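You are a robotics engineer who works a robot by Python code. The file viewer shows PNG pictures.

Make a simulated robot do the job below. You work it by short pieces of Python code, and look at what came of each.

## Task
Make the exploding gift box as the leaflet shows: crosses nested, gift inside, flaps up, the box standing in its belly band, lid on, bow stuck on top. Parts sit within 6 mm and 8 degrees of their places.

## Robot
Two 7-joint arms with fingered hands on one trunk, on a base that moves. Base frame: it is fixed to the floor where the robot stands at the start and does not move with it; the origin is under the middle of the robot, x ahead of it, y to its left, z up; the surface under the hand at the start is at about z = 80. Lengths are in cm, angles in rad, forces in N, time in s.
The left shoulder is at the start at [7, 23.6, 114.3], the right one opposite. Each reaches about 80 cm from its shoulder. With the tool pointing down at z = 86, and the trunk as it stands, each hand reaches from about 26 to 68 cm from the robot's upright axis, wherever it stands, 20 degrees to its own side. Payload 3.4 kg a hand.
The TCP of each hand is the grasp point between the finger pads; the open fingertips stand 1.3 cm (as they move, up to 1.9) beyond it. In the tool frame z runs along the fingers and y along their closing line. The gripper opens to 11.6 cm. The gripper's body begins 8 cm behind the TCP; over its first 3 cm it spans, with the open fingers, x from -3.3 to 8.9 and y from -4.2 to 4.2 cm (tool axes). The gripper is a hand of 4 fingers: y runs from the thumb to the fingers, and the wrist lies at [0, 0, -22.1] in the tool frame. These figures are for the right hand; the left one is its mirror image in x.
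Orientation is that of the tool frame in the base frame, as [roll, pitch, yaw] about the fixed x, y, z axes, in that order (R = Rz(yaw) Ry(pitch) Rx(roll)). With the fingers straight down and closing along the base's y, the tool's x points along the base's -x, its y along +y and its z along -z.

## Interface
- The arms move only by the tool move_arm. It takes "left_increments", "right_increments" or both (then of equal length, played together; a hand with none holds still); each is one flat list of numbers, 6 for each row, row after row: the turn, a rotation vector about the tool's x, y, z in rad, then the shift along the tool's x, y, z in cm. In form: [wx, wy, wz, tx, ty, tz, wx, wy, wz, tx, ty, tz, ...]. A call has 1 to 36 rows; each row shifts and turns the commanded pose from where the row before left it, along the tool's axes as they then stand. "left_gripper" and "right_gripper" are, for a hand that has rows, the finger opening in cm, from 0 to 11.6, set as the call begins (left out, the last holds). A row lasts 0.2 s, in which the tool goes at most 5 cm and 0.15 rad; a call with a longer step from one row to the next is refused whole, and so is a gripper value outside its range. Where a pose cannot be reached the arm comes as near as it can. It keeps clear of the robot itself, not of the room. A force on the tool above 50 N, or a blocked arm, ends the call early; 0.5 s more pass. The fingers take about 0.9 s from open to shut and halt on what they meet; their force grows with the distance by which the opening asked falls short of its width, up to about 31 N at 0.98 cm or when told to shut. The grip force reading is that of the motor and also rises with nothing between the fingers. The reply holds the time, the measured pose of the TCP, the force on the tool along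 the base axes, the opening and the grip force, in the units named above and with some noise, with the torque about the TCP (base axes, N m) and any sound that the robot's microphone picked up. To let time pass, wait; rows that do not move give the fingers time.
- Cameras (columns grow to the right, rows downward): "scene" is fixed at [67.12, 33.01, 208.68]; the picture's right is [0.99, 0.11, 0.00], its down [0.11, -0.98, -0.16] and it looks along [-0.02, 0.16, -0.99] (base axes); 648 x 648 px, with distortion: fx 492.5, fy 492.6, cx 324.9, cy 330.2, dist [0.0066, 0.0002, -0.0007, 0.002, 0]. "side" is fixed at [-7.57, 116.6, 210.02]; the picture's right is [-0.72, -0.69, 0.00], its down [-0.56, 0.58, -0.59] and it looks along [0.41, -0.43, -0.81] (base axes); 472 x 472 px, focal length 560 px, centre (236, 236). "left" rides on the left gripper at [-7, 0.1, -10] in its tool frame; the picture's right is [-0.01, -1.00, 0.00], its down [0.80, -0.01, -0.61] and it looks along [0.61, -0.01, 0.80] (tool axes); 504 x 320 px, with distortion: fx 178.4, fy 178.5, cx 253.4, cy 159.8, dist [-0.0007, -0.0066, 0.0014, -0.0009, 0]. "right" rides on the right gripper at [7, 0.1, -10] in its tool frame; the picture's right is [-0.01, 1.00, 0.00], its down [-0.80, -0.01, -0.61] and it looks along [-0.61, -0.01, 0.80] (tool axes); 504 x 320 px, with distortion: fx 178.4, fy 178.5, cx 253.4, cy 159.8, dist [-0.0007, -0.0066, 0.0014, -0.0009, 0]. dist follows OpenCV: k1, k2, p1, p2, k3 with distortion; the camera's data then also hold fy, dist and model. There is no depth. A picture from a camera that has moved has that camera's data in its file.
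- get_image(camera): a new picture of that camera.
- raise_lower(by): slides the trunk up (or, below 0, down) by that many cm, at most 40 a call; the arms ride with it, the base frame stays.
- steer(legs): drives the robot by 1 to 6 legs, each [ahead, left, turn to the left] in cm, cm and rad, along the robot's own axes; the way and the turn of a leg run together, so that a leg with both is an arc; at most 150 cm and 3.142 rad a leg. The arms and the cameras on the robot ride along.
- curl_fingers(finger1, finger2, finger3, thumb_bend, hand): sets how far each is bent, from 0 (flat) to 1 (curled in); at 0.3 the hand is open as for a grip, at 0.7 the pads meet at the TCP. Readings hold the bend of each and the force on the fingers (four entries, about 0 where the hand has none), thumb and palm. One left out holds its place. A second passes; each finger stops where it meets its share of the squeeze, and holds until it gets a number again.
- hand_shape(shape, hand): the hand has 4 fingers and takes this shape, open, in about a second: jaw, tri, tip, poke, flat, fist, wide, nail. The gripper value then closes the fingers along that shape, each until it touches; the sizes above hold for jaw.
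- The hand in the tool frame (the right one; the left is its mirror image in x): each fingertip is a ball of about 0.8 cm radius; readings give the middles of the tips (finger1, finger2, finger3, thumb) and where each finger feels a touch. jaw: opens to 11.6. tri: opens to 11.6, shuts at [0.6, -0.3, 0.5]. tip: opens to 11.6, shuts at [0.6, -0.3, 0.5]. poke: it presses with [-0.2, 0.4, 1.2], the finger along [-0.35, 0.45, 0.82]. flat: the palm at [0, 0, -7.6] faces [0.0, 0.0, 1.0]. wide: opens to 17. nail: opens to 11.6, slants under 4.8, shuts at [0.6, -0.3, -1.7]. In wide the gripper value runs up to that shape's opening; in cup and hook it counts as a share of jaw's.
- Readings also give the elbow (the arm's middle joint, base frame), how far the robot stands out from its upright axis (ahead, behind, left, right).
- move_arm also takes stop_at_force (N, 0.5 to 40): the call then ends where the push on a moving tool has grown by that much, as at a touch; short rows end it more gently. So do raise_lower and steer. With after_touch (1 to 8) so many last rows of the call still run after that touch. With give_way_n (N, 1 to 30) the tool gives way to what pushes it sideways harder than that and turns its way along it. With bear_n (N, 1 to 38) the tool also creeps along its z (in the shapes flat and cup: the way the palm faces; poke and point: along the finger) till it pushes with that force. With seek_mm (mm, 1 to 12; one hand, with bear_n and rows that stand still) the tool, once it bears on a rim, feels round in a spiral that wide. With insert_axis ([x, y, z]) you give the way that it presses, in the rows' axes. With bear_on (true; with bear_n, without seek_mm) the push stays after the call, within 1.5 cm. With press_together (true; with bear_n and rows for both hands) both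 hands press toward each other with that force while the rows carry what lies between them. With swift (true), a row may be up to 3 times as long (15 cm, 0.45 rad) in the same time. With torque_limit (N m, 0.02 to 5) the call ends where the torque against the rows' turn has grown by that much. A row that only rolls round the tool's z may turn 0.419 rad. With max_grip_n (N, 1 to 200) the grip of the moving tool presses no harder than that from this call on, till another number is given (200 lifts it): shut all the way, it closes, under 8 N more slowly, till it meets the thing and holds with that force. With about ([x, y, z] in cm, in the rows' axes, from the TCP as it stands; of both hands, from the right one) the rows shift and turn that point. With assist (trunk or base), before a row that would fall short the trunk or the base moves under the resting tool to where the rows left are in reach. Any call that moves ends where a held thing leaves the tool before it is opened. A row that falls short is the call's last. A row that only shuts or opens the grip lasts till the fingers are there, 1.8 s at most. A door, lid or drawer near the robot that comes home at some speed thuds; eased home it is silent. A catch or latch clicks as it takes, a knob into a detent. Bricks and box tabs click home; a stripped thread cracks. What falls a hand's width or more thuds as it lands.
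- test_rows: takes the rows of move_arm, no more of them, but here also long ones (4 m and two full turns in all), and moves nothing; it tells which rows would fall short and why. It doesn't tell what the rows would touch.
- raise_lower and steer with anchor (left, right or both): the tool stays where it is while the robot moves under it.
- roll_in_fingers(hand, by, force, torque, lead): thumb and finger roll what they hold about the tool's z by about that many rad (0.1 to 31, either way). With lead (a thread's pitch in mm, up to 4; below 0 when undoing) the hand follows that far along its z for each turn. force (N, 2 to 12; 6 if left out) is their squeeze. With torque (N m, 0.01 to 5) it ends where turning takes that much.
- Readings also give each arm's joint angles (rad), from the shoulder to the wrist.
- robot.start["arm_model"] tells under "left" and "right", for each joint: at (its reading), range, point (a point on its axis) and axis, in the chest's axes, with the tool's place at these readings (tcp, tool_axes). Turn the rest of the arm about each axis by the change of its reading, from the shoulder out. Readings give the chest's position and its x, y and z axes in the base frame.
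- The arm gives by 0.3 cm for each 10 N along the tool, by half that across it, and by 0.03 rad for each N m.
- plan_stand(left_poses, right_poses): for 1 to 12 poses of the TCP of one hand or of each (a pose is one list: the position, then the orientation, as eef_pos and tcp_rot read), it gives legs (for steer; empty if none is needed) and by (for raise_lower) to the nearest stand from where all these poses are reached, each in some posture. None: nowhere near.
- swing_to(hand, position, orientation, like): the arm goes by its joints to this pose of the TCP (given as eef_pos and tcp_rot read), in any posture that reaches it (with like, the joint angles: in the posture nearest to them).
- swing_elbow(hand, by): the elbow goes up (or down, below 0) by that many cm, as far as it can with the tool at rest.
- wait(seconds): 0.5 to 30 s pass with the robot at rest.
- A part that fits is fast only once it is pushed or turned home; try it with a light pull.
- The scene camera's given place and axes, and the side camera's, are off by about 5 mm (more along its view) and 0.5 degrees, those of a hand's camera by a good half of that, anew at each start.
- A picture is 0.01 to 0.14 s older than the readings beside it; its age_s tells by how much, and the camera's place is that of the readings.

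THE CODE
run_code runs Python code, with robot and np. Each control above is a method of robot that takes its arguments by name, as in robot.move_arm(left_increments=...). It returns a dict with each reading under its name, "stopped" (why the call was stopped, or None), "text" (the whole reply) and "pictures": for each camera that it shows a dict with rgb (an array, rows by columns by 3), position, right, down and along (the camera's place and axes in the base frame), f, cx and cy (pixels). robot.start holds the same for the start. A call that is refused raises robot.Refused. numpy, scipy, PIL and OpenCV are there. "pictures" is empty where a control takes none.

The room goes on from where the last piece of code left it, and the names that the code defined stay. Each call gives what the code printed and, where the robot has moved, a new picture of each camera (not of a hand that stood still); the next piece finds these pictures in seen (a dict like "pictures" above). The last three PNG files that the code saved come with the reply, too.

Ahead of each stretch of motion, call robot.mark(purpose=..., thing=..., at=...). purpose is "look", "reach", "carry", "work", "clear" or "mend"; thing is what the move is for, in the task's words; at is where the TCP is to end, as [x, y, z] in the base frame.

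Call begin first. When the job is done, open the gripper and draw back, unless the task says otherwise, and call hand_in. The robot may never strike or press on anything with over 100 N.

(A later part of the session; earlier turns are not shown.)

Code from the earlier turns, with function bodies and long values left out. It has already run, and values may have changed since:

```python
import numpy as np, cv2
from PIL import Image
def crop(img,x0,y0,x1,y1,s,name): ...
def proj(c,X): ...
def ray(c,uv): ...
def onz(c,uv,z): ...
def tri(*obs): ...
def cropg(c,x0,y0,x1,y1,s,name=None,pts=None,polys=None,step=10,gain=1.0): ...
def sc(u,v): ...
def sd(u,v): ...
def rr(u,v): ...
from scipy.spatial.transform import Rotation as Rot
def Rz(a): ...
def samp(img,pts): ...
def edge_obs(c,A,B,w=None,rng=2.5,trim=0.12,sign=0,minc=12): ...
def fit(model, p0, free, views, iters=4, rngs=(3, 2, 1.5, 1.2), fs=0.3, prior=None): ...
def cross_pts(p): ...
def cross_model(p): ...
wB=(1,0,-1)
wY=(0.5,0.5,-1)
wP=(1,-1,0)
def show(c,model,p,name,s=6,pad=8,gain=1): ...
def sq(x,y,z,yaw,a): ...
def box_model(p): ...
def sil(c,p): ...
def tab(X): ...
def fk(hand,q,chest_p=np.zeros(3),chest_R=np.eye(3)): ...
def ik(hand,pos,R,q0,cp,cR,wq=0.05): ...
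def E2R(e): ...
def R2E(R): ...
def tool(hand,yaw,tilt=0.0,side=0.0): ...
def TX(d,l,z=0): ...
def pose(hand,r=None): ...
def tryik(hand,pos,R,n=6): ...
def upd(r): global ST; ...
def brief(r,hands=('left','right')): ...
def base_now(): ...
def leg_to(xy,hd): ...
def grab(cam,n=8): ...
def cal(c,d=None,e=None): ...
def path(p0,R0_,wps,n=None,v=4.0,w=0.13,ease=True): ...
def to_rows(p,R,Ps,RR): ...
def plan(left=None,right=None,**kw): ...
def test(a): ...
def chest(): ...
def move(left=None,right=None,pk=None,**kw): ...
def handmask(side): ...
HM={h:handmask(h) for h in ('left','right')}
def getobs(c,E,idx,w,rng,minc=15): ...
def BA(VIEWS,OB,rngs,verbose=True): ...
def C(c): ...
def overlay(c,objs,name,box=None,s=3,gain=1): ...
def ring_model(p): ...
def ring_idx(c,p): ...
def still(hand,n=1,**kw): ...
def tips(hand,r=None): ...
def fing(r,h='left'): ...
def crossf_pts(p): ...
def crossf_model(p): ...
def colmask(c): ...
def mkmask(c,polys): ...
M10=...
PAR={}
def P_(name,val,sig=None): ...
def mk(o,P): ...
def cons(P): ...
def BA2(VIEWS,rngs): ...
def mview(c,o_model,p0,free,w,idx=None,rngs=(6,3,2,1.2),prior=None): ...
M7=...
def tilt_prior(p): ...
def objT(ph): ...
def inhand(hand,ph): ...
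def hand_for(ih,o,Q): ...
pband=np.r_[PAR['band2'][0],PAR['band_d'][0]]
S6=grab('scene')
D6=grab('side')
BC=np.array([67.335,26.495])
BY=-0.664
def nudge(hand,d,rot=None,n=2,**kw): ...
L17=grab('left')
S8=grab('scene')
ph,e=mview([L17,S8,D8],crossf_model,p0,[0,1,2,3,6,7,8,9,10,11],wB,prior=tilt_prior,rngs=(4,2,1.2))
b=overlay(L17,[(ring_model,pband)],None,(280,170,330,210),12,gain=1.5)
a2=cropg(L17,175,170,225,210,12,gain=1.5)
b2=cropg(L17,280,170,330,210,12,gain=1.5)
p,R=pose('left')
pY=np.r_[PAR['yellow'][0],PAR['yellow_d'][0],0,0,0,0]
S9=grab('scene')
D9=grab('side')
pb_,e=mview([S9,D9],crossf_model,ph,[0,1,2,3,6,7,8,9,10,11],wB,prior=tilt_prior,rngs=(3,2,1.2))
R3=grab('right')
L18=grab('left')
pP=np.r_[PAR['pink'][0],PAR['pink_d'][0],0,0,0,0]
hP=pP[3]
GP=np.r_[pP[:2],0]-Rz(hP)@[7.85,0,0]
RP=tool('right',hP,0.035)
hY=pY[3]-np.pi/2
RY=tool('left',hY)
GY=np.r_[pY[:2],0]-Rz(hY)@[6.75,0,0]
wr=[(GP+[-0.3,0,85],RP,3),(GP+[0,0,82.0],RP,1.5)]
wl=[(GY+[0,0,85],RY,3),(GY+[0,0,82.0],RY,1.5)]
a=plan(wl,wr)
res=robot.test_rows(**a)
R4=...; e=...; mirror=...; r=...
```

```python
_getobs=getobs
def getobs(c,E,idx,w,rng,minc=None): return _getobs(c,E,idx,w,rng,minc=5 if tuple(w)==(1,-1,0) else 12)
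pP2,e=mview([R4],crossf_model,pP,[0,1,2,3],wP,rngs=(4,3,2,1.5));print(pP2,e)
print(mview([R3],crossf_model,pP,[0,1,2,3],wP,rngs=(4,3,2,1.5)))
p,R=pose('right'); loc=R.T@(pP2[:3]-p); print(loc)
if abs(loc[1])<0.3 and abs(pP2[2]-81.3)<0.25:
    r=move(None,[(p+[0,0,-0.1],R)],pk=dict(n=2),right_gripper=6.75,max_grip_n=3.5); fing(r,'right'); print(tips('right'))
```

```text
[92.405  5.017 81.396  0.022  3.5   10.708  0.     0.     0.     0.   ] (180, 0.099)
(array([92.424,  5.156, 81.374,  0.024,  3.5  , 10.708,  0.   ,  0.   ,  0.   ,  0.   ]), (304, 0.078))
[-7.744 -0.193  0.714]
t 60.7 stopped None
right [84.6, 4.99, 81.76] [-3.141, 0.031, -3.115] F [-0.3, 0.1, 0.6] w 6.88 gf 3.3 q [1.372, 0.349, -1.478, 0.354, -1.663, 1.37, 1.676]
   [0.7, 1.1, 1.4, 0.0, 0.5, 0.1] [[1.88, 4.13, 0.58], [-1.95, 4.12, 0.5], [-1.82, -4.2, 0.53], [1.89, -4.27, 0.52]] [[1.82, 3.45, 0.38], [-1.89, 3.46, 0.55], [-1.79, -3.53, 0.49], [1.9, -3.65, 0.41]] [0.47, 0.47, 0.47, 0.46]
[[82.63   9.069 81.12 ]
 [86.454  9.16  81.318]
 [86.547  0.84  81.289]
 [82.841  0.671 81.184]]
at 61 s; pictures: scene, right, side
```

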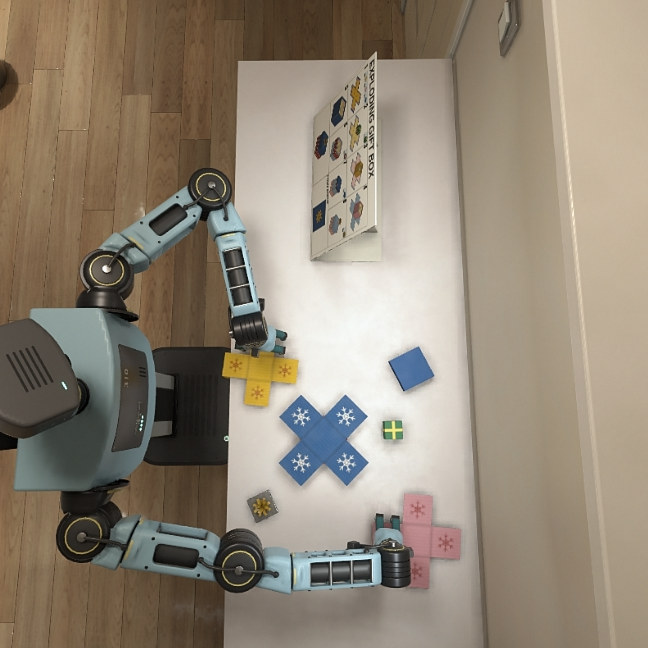

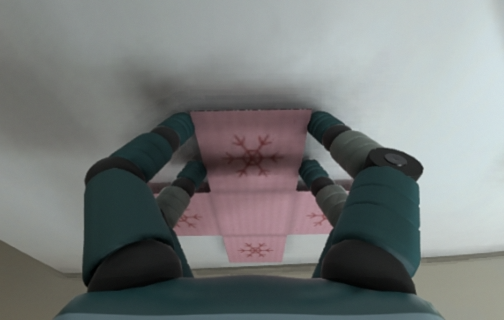

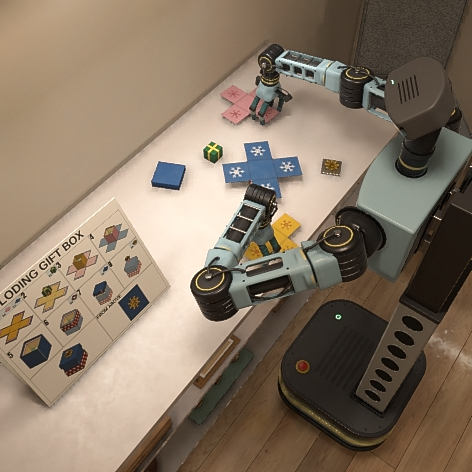

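```python
BC=pb_[:2].copy(); BY=float(pb_[3]); ZB=83.62
hp=BY+np.pi/2; Rp=tool('right',hp,0.035+0.02)
tp=np.r_[BC,ZB+2.0+0.5]-Rz(hp)@[7.8,0,0]
robot.mark(purpose='carry',thing='pink cross',at=[float(tp[0]),float(tp[1]),84.9])
p,R=pose('right')
wr=[(p+[-0.3,0,2.5],R,1.5),(p+[-4,2,6],tool('right',0.1,0.05),3),(tp+[2.5,-2,1.6],tool('right',hp-0.1,0.055),3.5),(tp,Rp,2)]
res=robot.test_rows(**plan(None,wr)); print(res['text'])
if 'every row' in res['text']:
    r=move(None,wr); fing(r,'right')
    r=upd(robot.wait(seconds=0.5)); brief(r,['right'])
    R5=grab('right'); S10=grab('scene'); D10=grab('side')
    cropg(S10,265,380,385,500,8,'a.png'); cropg(D10,215,125,315,225,9,'c.png'); cropg(R5,120,70,390,290,4,'b.png',gain=1.3)
```

```text
every row is in reach
right fingertips at the last pose, as now bent (base frame): [[57.9, 21.4, 85.4], [60.3, 24.4, 85.6], [66.8, 19.3, 85.6], [64.5, 16.3, 85.4]]
t 63.7 stopped None
right [62.27, 20.25, 86.1] [-3.141, 0.058, -2.235] F [1.0, -0.2, -0.3] w 6.72 gf 2.1 q [1.361, 0.841, -1.524, 1.963, -1.765, 1.464, 1.909]
   [1.4, 2.1, 2.4, 0.1, 1.3, 0.1] [[1.98, 3.99, 0.53], [-1.95, 4.12, 0.5], [-1.82, -4.2, 0.53], [1.92, -4.17, 0.51]] [[1.81, 3.44, 0.12], [-1.92, 3.45, 0.54], [-1.86, -3.53, 0.52], [1.83, -3.57, 0.21]] [0.48, 0.47, 0.47, 0.46]
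t 64.2 stopped None
right [62.29, 20.24, 86.1] [3.14, 0.058, -2.235] F [0.1, 0.0, 0.4] w 6.91 gf 3.0 q [1.361, 0.843, -1.524, 1.962, -1.763, 1.464, 1.909]
at 64 s; pictures: scene, right, side, a.png, c.png, b.png
```

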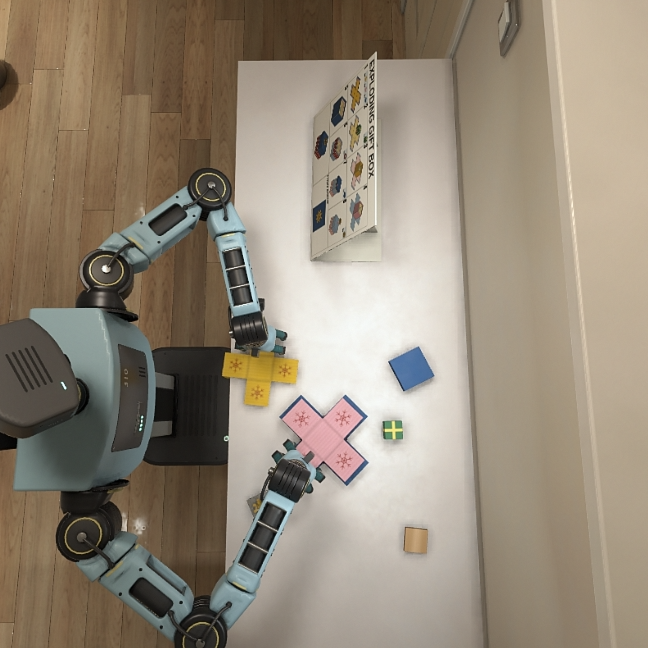

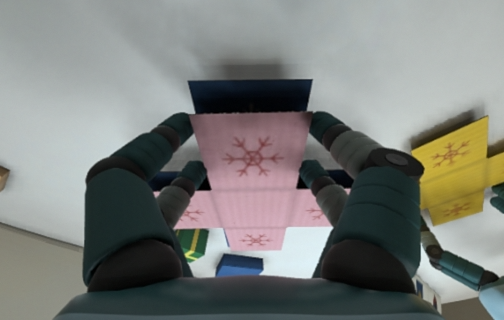

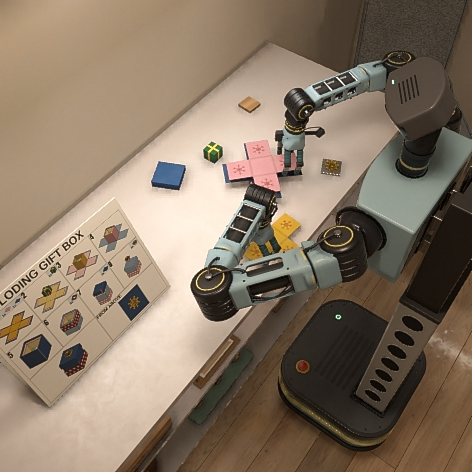

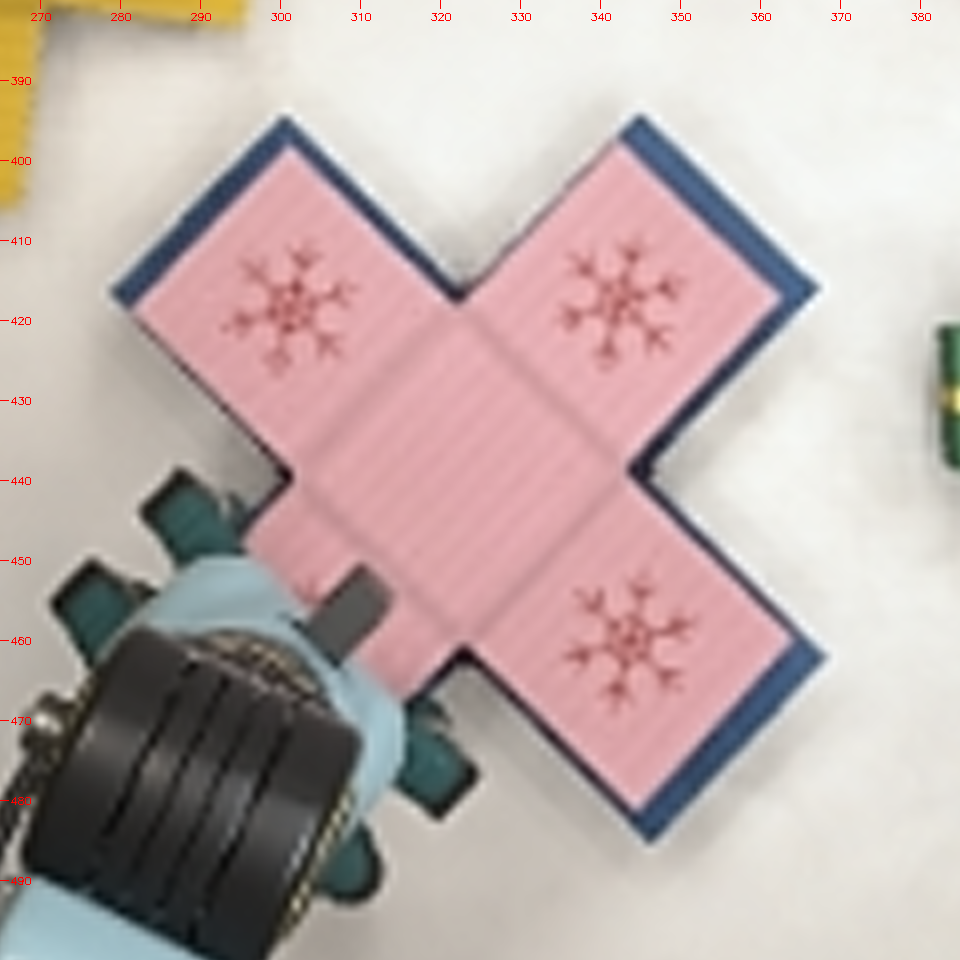

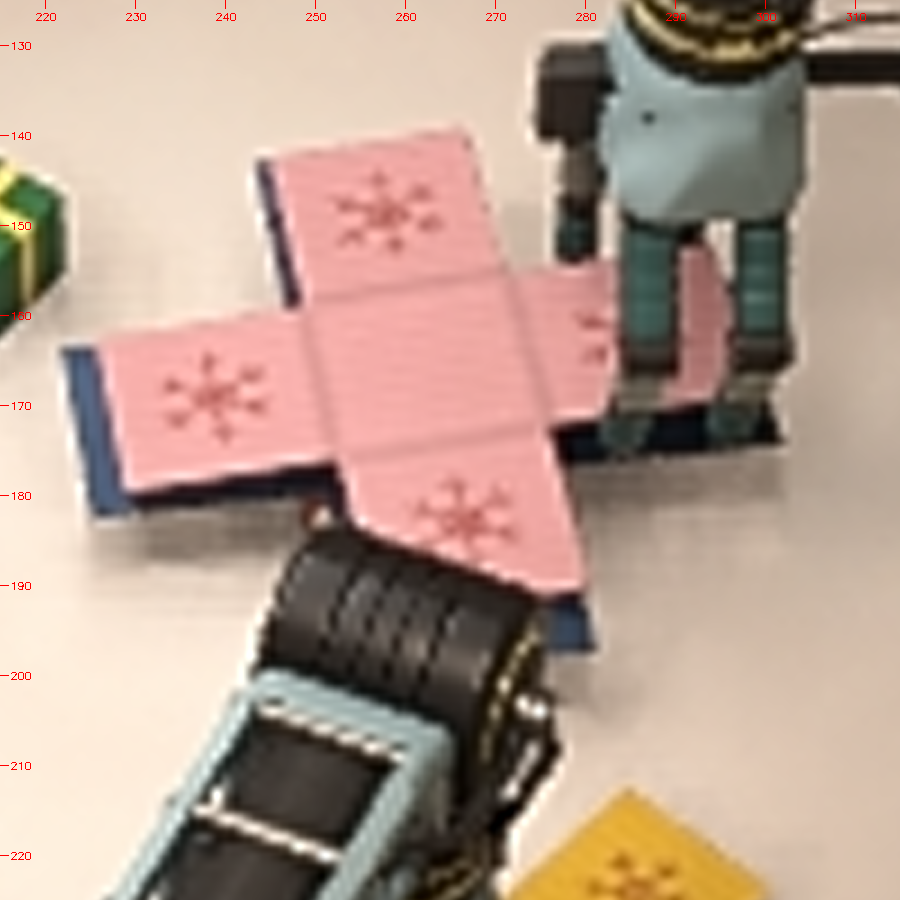

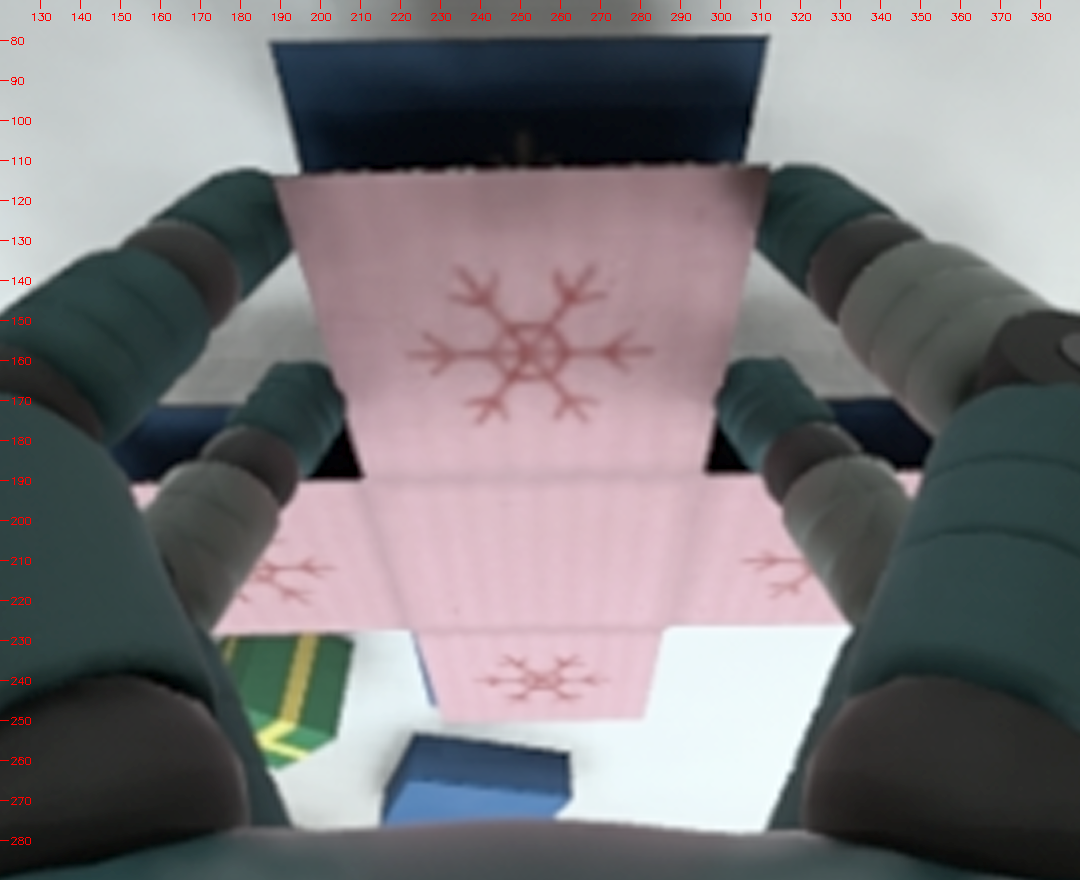

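```python
MSR=[[[262,440],[290,436],[298,448],[308,448],[318,458],[320,466],[330,478],[318,500],[262,500]]]
mkmask(S10,MSR); mkmask(D10,[[[272,120],[310,120],[310,178],[280,178],[280,157],[272,157]],[[240,182],[262,183],[278,190],[282,230],[225,230]]])
mkmask(R5,mirror(M7)); R5['mask']|=HM['right']
p0=np.r_[67.1,26.5,85.0,hp,PAR['pink_d'][0],0,0,0,0,-0.06,0.05]
pk_,e=mview([R5,S10,D10],crossf_model,p0,[0,1,2,3,6,7,8,9,10,11],wP,prior=tilt_prior,rngs=(4,3,2,1.2));print(pk_,e)
print(crossf_pts(pk_)[:,:,2])
print(tips('right'))
a=overlay(S10,[(crossf_model,pk_)],'a.png',(265,380,385,500),8);overlay(R5,[(crossf_model,pk_)],'b.png',(120,70,390,290),4)
```

```text
[67.112 26.539 85.366  0.921  3.5   10.708  0.013  0.01  -0.031  0.002 -0.061  0.047] (421, 0.083)
[[85.09  84.633 84.637 85.094]
 [85.1   85.175 85.713 85.637]
 [85.643 85.973 85.969 85.638]
 [85.633 85.646 85.108 85.096]]
[[57.917 21.225 85.524]
 [60.13  24.328 85.675]
 [66.736 19.107 85.67 ]
 [64.551 16.138 85.466]]
at 64 s; pictures: a.png, b.png
```

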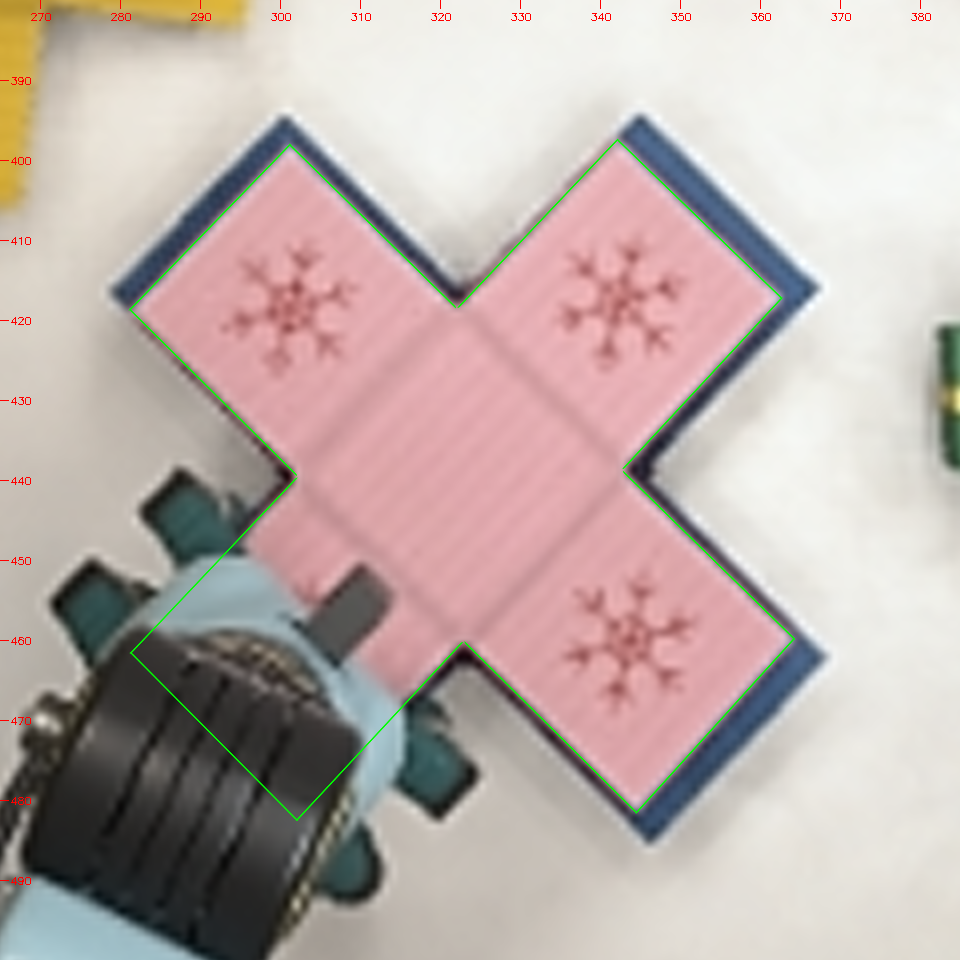

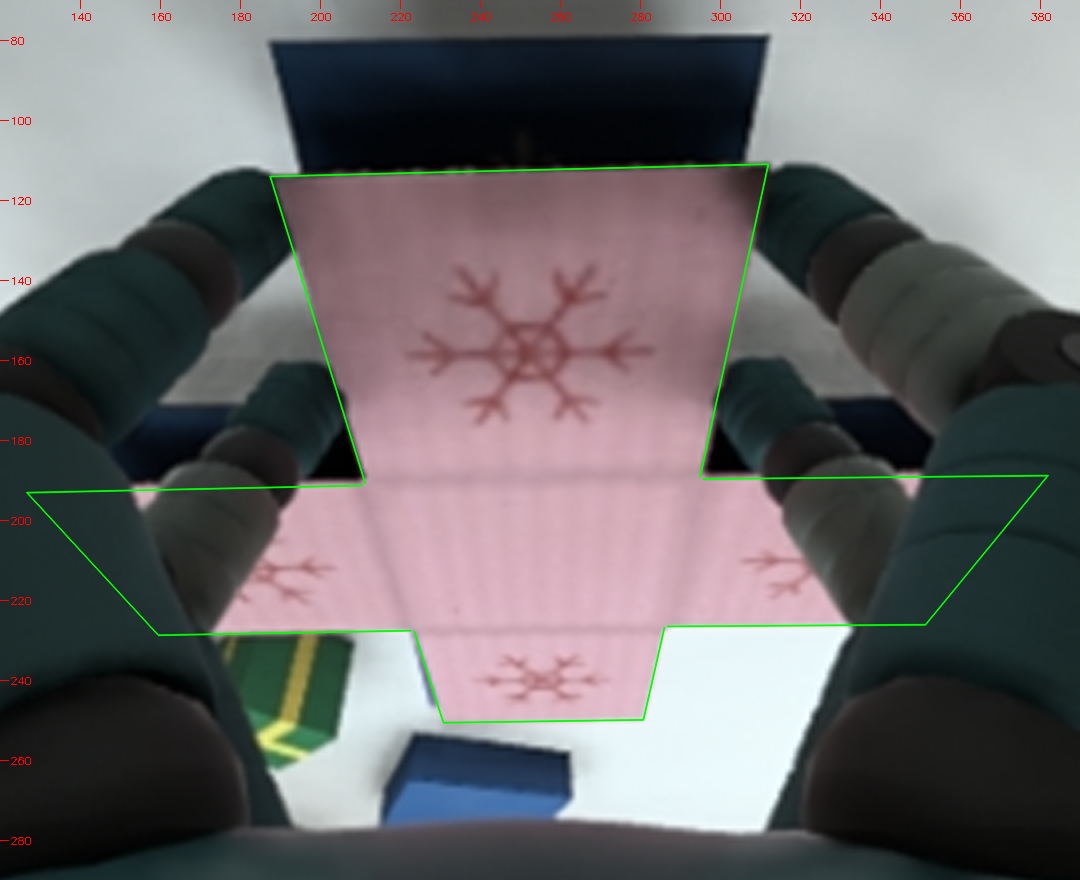

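```python
def shift_obj(hand,c,d,dyaw=0.0,rot=None):
    p,R=pose(hand); Q=Rz(dyaw) if rot is None else Rot.from_rotvec(rot).as_matrix()
    return (np.array(c)+np.array(d)+Q@(p-np.array(c)),Q@R)
w=shift_obj('right',pk_[:3],[BC[0]-pk_[0],BC[1]-pk_[1],-0.8],hp-pk_[3])
r=move(None,[w],pk=dict(n=3)); fing(r,'right'); print(tips('right'))
R6=grab('right'); S11=grab('scene'); D11=grab('side'); R6['mask']=R5['mask']; S11['mask']=S10['mask']; D11['mask']=D10['mask']
p0=pk_.copy(); p0[:3]=[*BC,84.55]
pk_,e=mview([R6,S11,D11],crossf_model,p0,[0,1,2,3,6,7,8,9,10,11],wP,prior=tilt_prior,rngs=(3,2,1.2));print(pk_,e)
print(crossf_pts(pk_)[:,:,2])
cropg(S11,265,380,385,500,8,'a.png')
```

```text
t 65.4 stopped None
right [62.23, 20.3, 85.17] [3.14, 0.06, -2.246] F [-0.2, -0.3, -0.5] w 6.72 gf 2.2 q [1.346, 0.84, -1.532, 1.955, -1.78, 1.449, 1.918]
   [1.5, 2.1, 2.4, 0.0, 1.2, 0.1] [[1.86, 4.06, 0.49], [-1.88, 4.03, 0.38], [-1.82, -4.2, 0.53], [1.88, -4.22, 0.51]] [[1.83, 3.36, 0.03], [-1.85, 3.46, 0.52], [-1.76, -3.53, 0.52], [1.83, -3.63, 0.09]] [0.48, 0.47, 0.47, 0.47]
[[57.918 21.412 84.576]
 [60.271 24.302 84.91 ]
 [66.663 19.119 84.743]
 [64.37  16.222 84.541]]
[67.152 26.489 84.425  0.913  3.5   10.708  0.005  0.001  0.022 -0.003 -0.052  0.05 ] (417, 0.097)
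[[84.143 83.668 83.725 84.199]
 [84.204 84.268 84.768 84.704]
 [84.708 85.373 85.317 84.652]
 [84.647 84.567 84.067 84.147]]
at 65 s; pictures: scene, right, side, a.png
```

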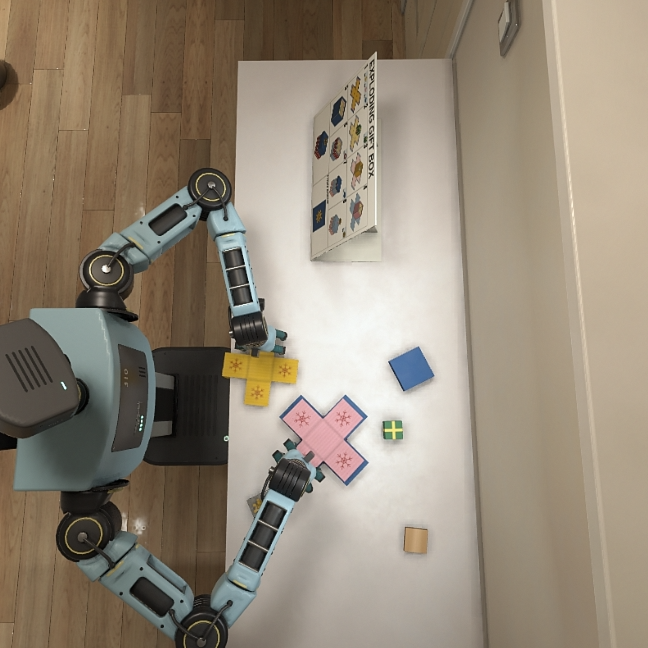

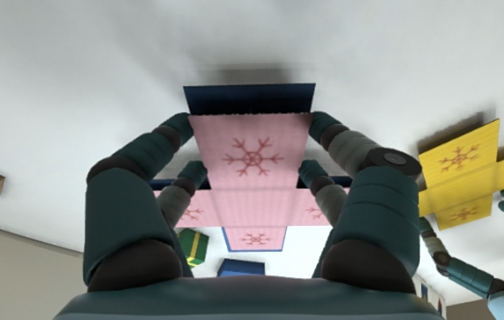

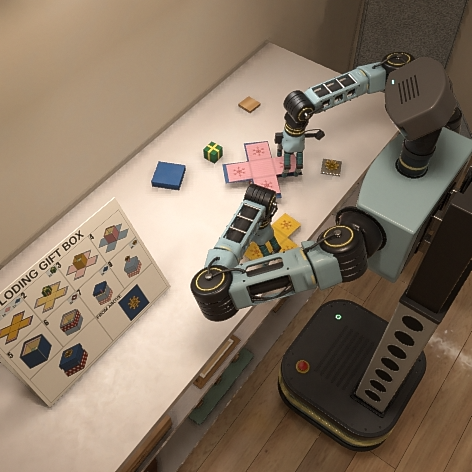

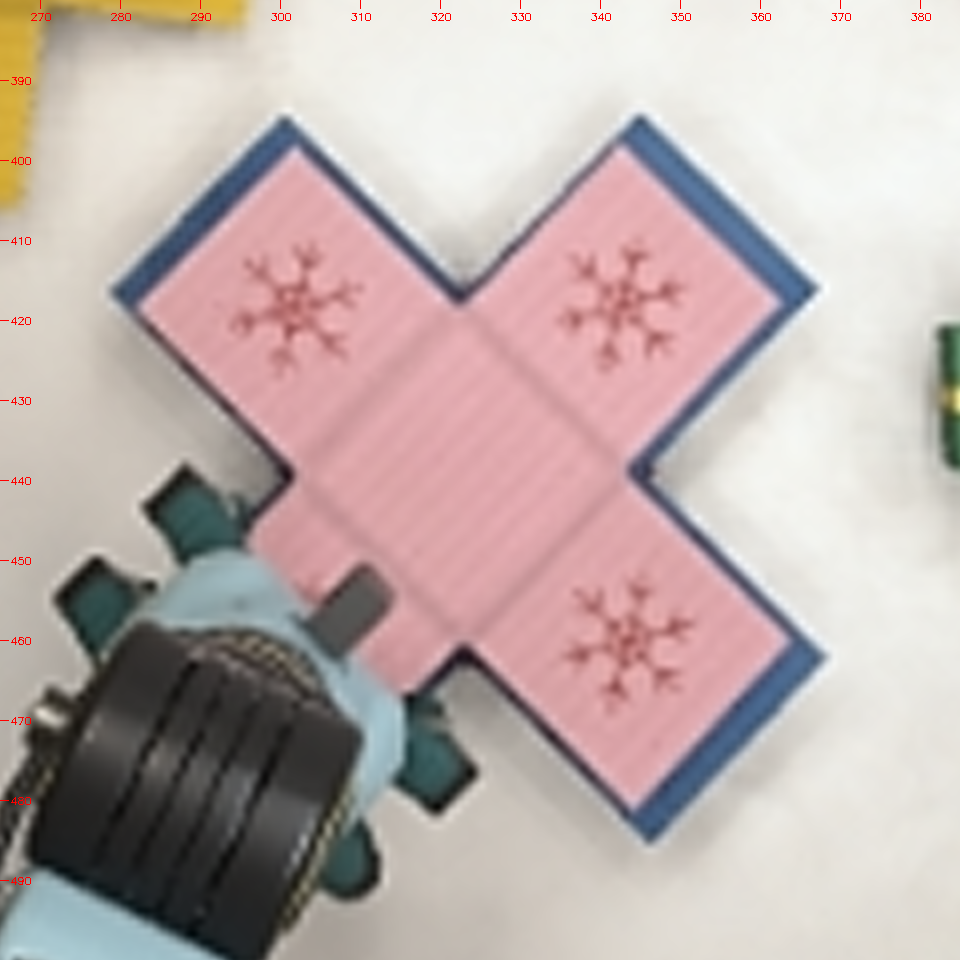

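```python
robot.mark(purpose='clear',thing='pink cross',at=[73,11,94])
r=still('right',1,right_gripper=9.2)
p,R=pose('right')
r=move(None,[(p+[0,0,3.5],R,2.0),([73,11,94],tool('right',0.45,0.1))])
S12=grab('scene'); D12=grab('side'); D12['mask']=np.zeros((472,472),np.uint8); cv2.fillPoly(D12['mask'],[np.int32([[240,182],[262,183],[278,190],[282,230],[225,230]])],1)
p0=np.r_[BC,83.68,hp,PAR['pink_d'][0],0,0,0,0,0,0]
pk_,e=mview([S12,D12],crossf_model,p0,[0,1,2,3,6,7,8,9,10,11],wP,prior=tilt_prior,rngs=(3,2,1.2));print(pk_,e)
print(mview([S12],crossf_model,pb_,[0,1,3],(1,1,0),idx=[1,4,7,10],rngs=(1.2,1)))
cropg(S12,265,380,385,500,8,'a.png')
robot.mark(purpose='reach',thing='yellow cross',at=[49,49,81.75])
r=still('left',2,left_gripper=5.92,max_grip_n=3.5); fing(r); print(tips('left'))
```

```text
t 66.6 stopped None
right [62.23, 20.3, 85.17] [3.14, 0.06, -2.246] F [-0.6, 0.1, 0.0] w 9.29 gf 0.0 q [1.346, 0.84, -1.532, 1.955, -1.78, 1.449, 1.918]
t 68.5 stopped None
right [73.29, 11.25, 94.13] [-3.14, 0.097, -2.695] F [0.6, -0.7, -0.5] w 9.29 gf 0.0 q [1.494, 0.902, -1.412, 1.602, -1.653, 1.578, 1.937]
[67.157 26.453 83.75   0.915  3.5   10.708 -0.02  -0.012  0.044  0.025  0.023  0.003] (378, 0.134)
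(array([67.244, 26.443, 83.656, -0.662,  3.853, 11.755,  0.026, -0.009, -0.002,  0.007,  0.005, -0.003]), (86, 0.15))
t 70.1 stopped None
left [48.97, 48.93, 81.8] [-3.14, 0.003, -1.556] F [0.2, -0.9, -0.3] w 5.94 gf 1.2 q [1.204, 0.923, -1.576, 2.258, -1.937, 1.484, 1.248]
   [1.0, 1.2, 1.1, 0.1, 1.1, 0.0] [[-1.89, 3.66, 0.47], [1.85, 3.7, 0.42], [1.92, -3.77, 0.5], [-1.88, -3.77, 0.41]] [[-1.93, 3.06, 0.66], [1.91, 3.1, 0.44], [1.91, -3.09, 0.66], [-1.88, -3.17, 0.6]] [0.5, 0.5, 0.49, 0.49]
[[45.283 50.767 81.33 ]
 [45.298 47.027 81.369]
 [52.769 47.067 81.3  ]
 [52.712 50.867 81.402]]
at 70 s; pictures: scene, right, left, side, a.png
```

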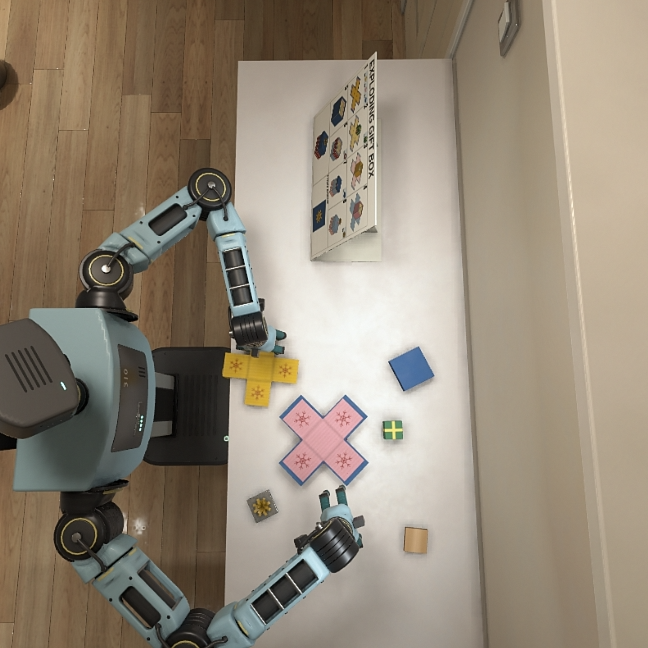

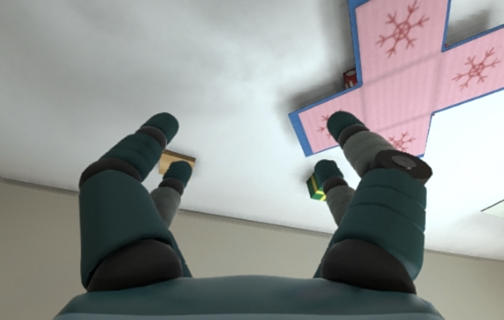

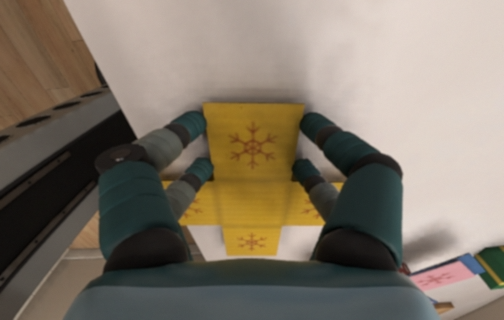

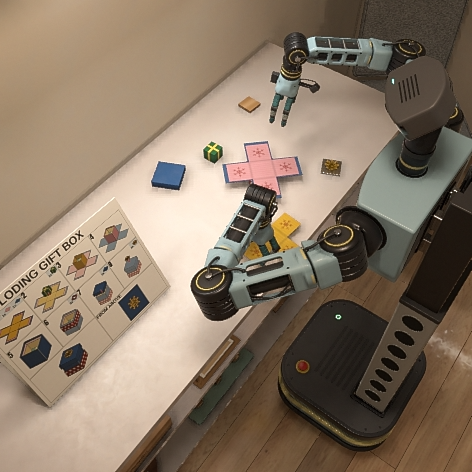

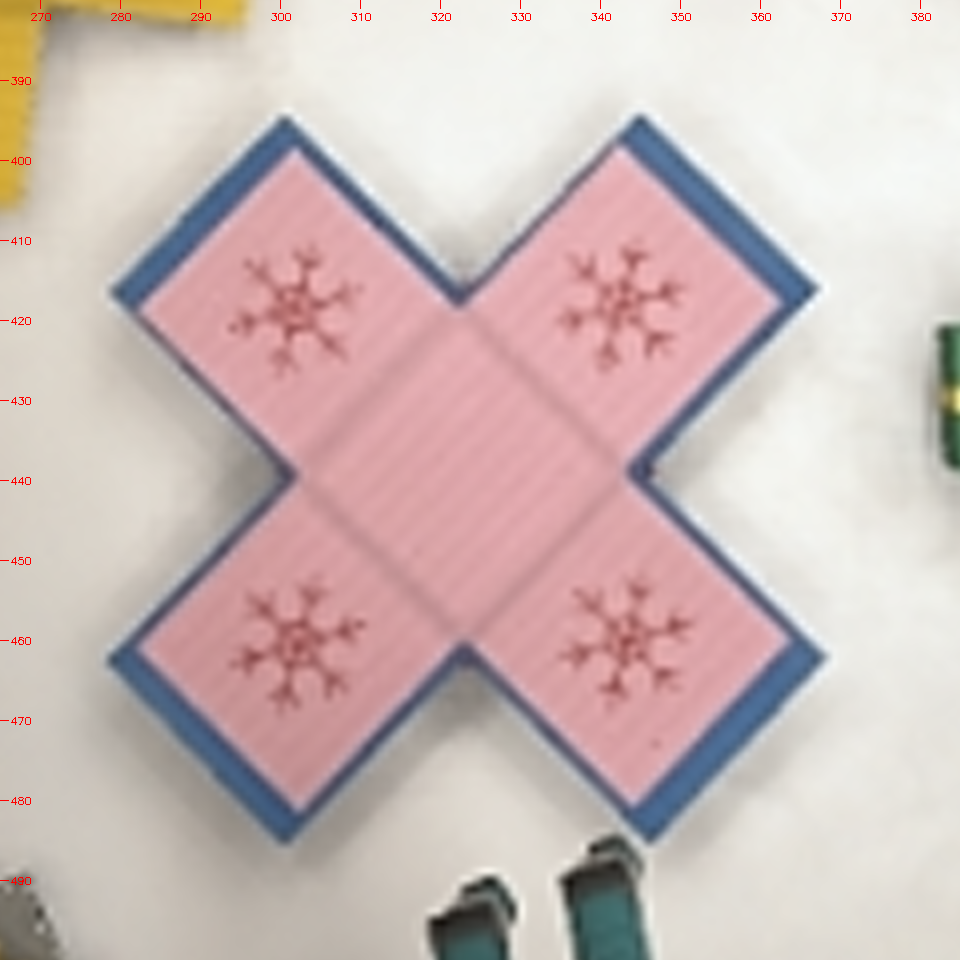

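```python
YC=np.array([67.21,26.455]); Ry=tool('left',BY,0.0)
tp=np.r_[YC,83.75+1.7+0.6]-Rz(BY)@[6.6,0,0]
robot.mark(purpose='carry',thing='yellow cross',at=[float(tp[0]),float(tp[1]),85.2])
p,R=pose('left')
wl=[(p+[0.3,-0.3,3],R,1.8),(p+[2,-2.5,6],tool('left',hY+0.15),3),(tp+[-1.5,2,1.3],tool('left',BY-0.1),3.5),(tp,Ry,2)]
res=robot.test_rows(**plan(wl)); print(res['text'])
if 'every row' in res['text']:
    r=move(wl); fing(r); print(tips('left'))
    L20=grab('left'); S13=grab('scene'); D13=grab('side')
    M6=[[[55,320],[98,260],[90,150],[135,135],[175,106],[208,106],[212,130],[218,160],[216,185],[190,215],[195,254],[305,254],[316,215],[288,185],[288,156],[296,109],[330,109],[404,155],[406,265],[446,320]]]
    mkmask(L20,M6); S13['mask']=np.roll(S6['mask'],(3,3),(0,1))|S6['mask']; D13['mask']=D6['mask']
    p0=np.r_[YC,85.4,BY,PAR['yellow_d'][0],0,0,0,0,0,0]; wY2=(0,1,-1)
    py_,e=mview([L20,S13],crossf_model,p0,[0,1,2,3,6,7,8,9,10,11],wY2,prior=tilt_prior,rngs=(5,3,2,1.2));print(py_,e)
    print(crossf_pts(py_)[:,:,2])
    overlay(S13,[(crossf_model,py_)],'a.png',(265,380,385,500),8);overlay(L20,[(crossf_model,py_)],'b.png',(120,70,390,290),4)
```

```text
every row is in reach
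left fingertips at the last pose, as now bent (base frame): [[58.1, 28.8, 85.7], [61.1, 26.5, 85.7], [65.7, 32.4, 85.7], [62.7, 34.8, 85.7]]
t 73.6 stopped None
left [61.91, 30.61, 86.07] [-3.141, 0.003, -0.663] F [0.0, 0.3, 0.1] w 5.94 gf 1.7 q [1.307, 0.108, -1.452, 1.429, -1.847, 1.62, 2.086]
   [0.7, 1.0, 0.9, 0.0, 0.6, 0.0] [[-1.94, 3.82, 0.5], [1.85, 3.7, 0.42], [1.92, -3.77, 0.5], [-1.88, -3.77, 0.41]] [[-1.84, 3.06, 0.63], [1.86, 2.97, 0.62], [1.94, -3.08, 0.69], [-1.92, -3.1, 0.64]] [0.5, 0.5, 0.49, 0.49]
[[58.029 28.794 85.574]
 [61.09  26.556 85.642]
 [65.743 32.401 85.566]
 [62.748 34.739 85.668]]
[67.104 26.613 85.403 -0.659  3.09   9.595 -0.002  0.011  0.002  0.003  0.001  0.012] (290, 0.057)
[[85.39  85.313 85.273 85.35 ]
 [85.351 85.378 85.44  85.413]
 [85.415 85.492 85.532 85.455]
 [85.455 85.515 85.453 85.392]]
at 74 s; pictures: scene, left, side, a.png, b.png
```

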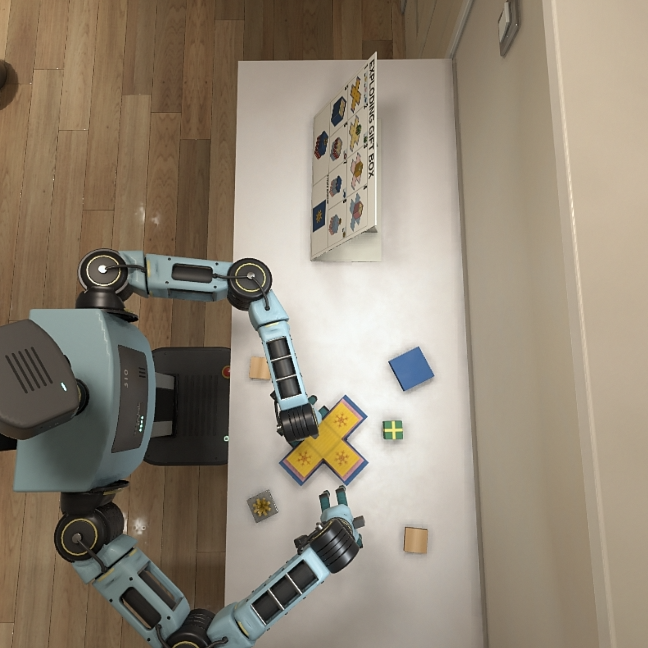

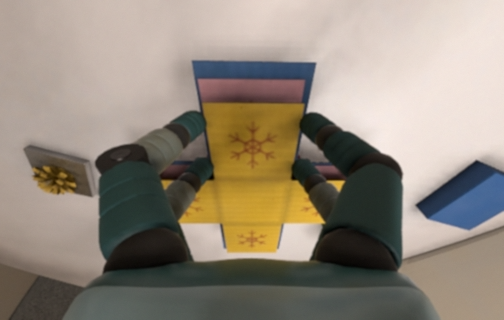

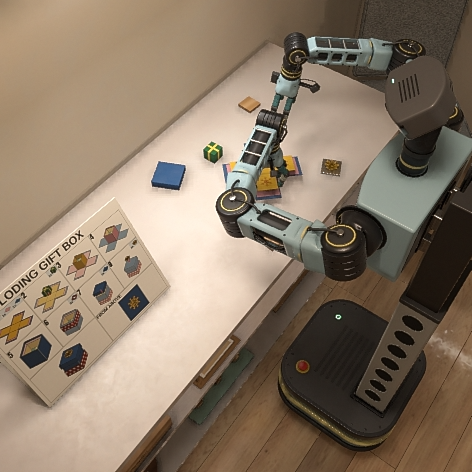

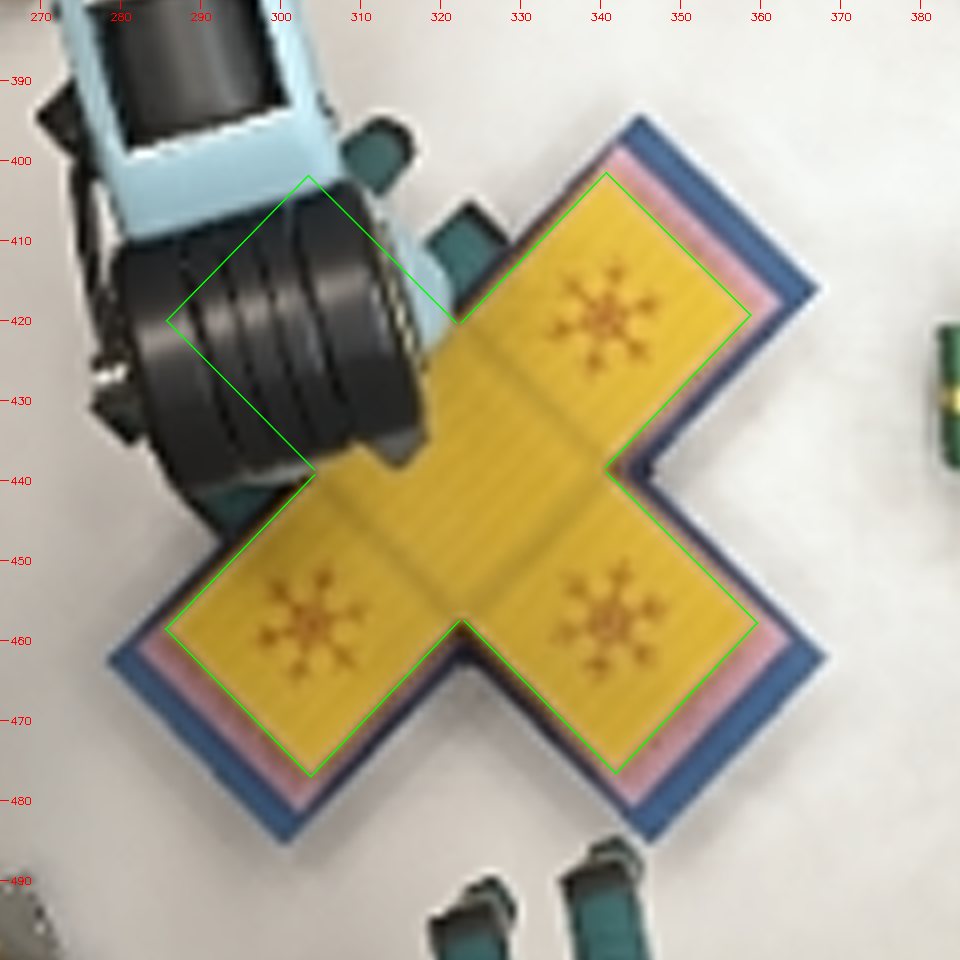

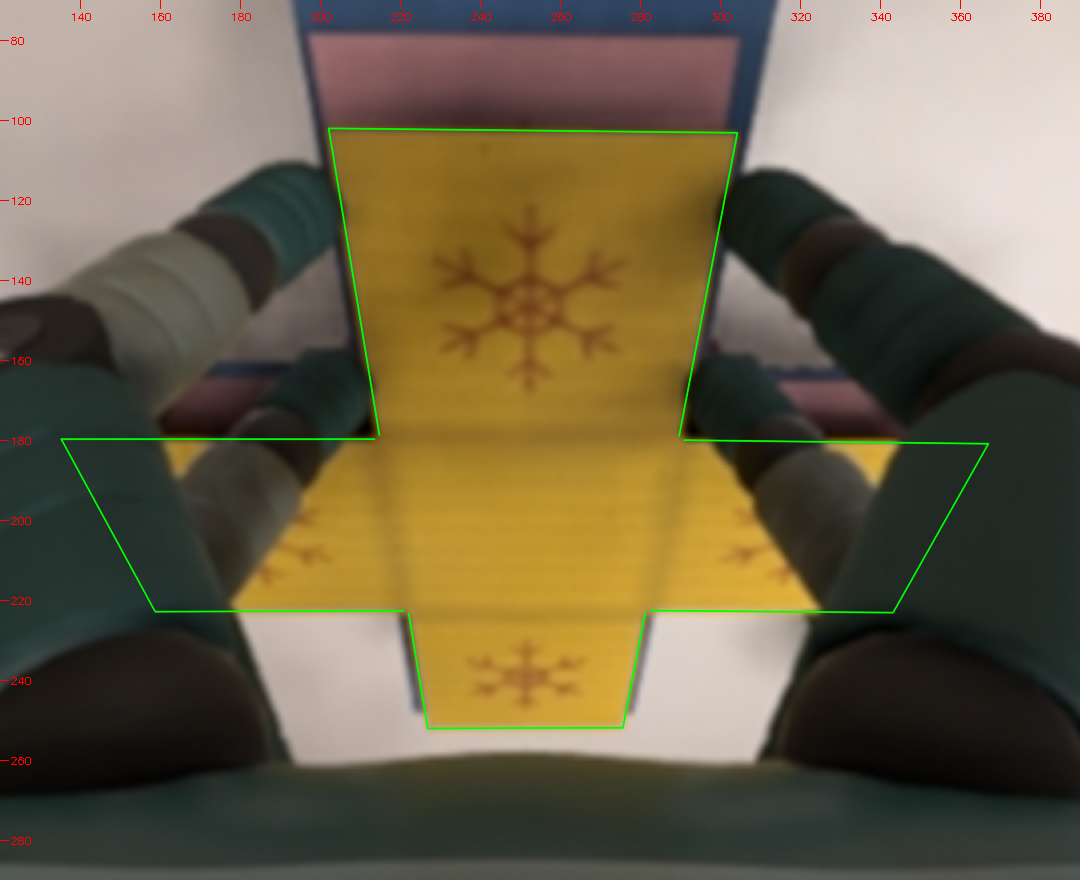

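```python
p,R=pose('left')
Q=Rot.from_rotvec(0.035*(Rz(BY)@[0,1,0])).as_matrix()@Rz(BY-py_[3])
w=(p+[YC[0]-py_[0],YC[1]-py_[1],-0.78],Q@R)
r=move([w],pk=dict(n=3)); fing(r); print(tips('left'))
L21=grab('left'); S14=grab('scene'); L21['mask']=L20['mask']; S14['mask']=S13['mask']
p0=py_.copy(); p0[:3]=[*YC,84.35]; p0[10:]=0.045*(Rz(BY)@[0,1,0])[:2]
py_,e=mview([L21,S14],crossf_model,p0,[0,1,2,3,6,7,8,9,10,11],wY2,prior=tilt_prior,rngs=(3,2,1.2));print(py_,e)
print(crossf_pts(py_)[:,:,2])
if np.linalg.norm(py_[:2]-YC)<0.17 and abs(py_[3]-BY)<0.02:
    robot.mark(purpose='clear',thing='yellow cross',at=[57,46,95])
    r=still('left',1,left_gripper=9.2)
    p,R=pose('left')
    r=move([(p+[0,0,3.5],R,2.0),([57,46,95],tool('left',-0.8,0.1))])
    S15=grab('scene'); cropg(S15,265,380,385,500,8,'a.png')
    p0=np.r_[YC,83.75,BY,PAR['yellow_d'][0],0,0,0,0,0,0]
    py2,e=mview([S15],crossf_model,p0,[0,1,3],wY2,rngs=(3,2,1.2));print(py2,e)
```

```text
t 74.6 stopped None
left [62.08, 30.44, 85.31] [3.14, 0.032, -0.663] F [0.4, -0.4, 0.5] w 5.94 gf 1.4 q [1.302, 0.077, -1.461, 1.375, -1.838, 1.627, 2.065]
   [0.7, 1.1, 1.0, 0.0, 0.6, 0.1] [[-1.94, 3.82, 0.5], [1.85, 3.7, 0.42], [1.92, -3.77, 0.5], [-1.88, -3.77, 0.41]] [[-1.9, 3.12, 0.62], [1.86, 3.0, 0.6], [1.87, -3.07, 0.72], [-1.92, -3.13, 0.67]] [0.5, 0.5, 0.49, 0.49]
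[[58.188 28.632 84.878]
 [61.249 26.393 84.837]
 [65.9   32.24  84.743]
 [62.909 34.576 84.954]]
[67.097 26.39  84.428 -0.66   3.09   9.595 -0.004 -0.006  0.005 -0.005  0.011  0.029] (292, 0.055)
[[84.362 84.144 84.086 84.304]
 [84.306 84.211 84.395 84.49 ]
 [84.494 84.719 84.776 84.551]
 [84.549 84.577 84.393 84.366]]
t 75.7 stopped None
left [62.09, 30.45, 85.31] [3.14, 0.031, -0.663] F [-0.6, 0.5, 0.0] w 9.19 gf 0.0 q [1.302, 0.077, -1.461, 1.375, -1.838, 1.627, 2.066]
t 77.9 stopped None
left [56.9, 46.09, 95.11] [3.141, -0.098, -0.803] F [0.5, -0.4, 0.6] w 9.22 gf 0.1 q [1.344, 0.754, -1.237, 2.054, -1.674, 1.707, 1.904]
[67.08  26.399 83.75  -0.662  3.09   9.595  0.     0.     0.     0.     0.     0.   ] (212, 0.069)
at 78 s; pictures: scene, left, side, a.png
```

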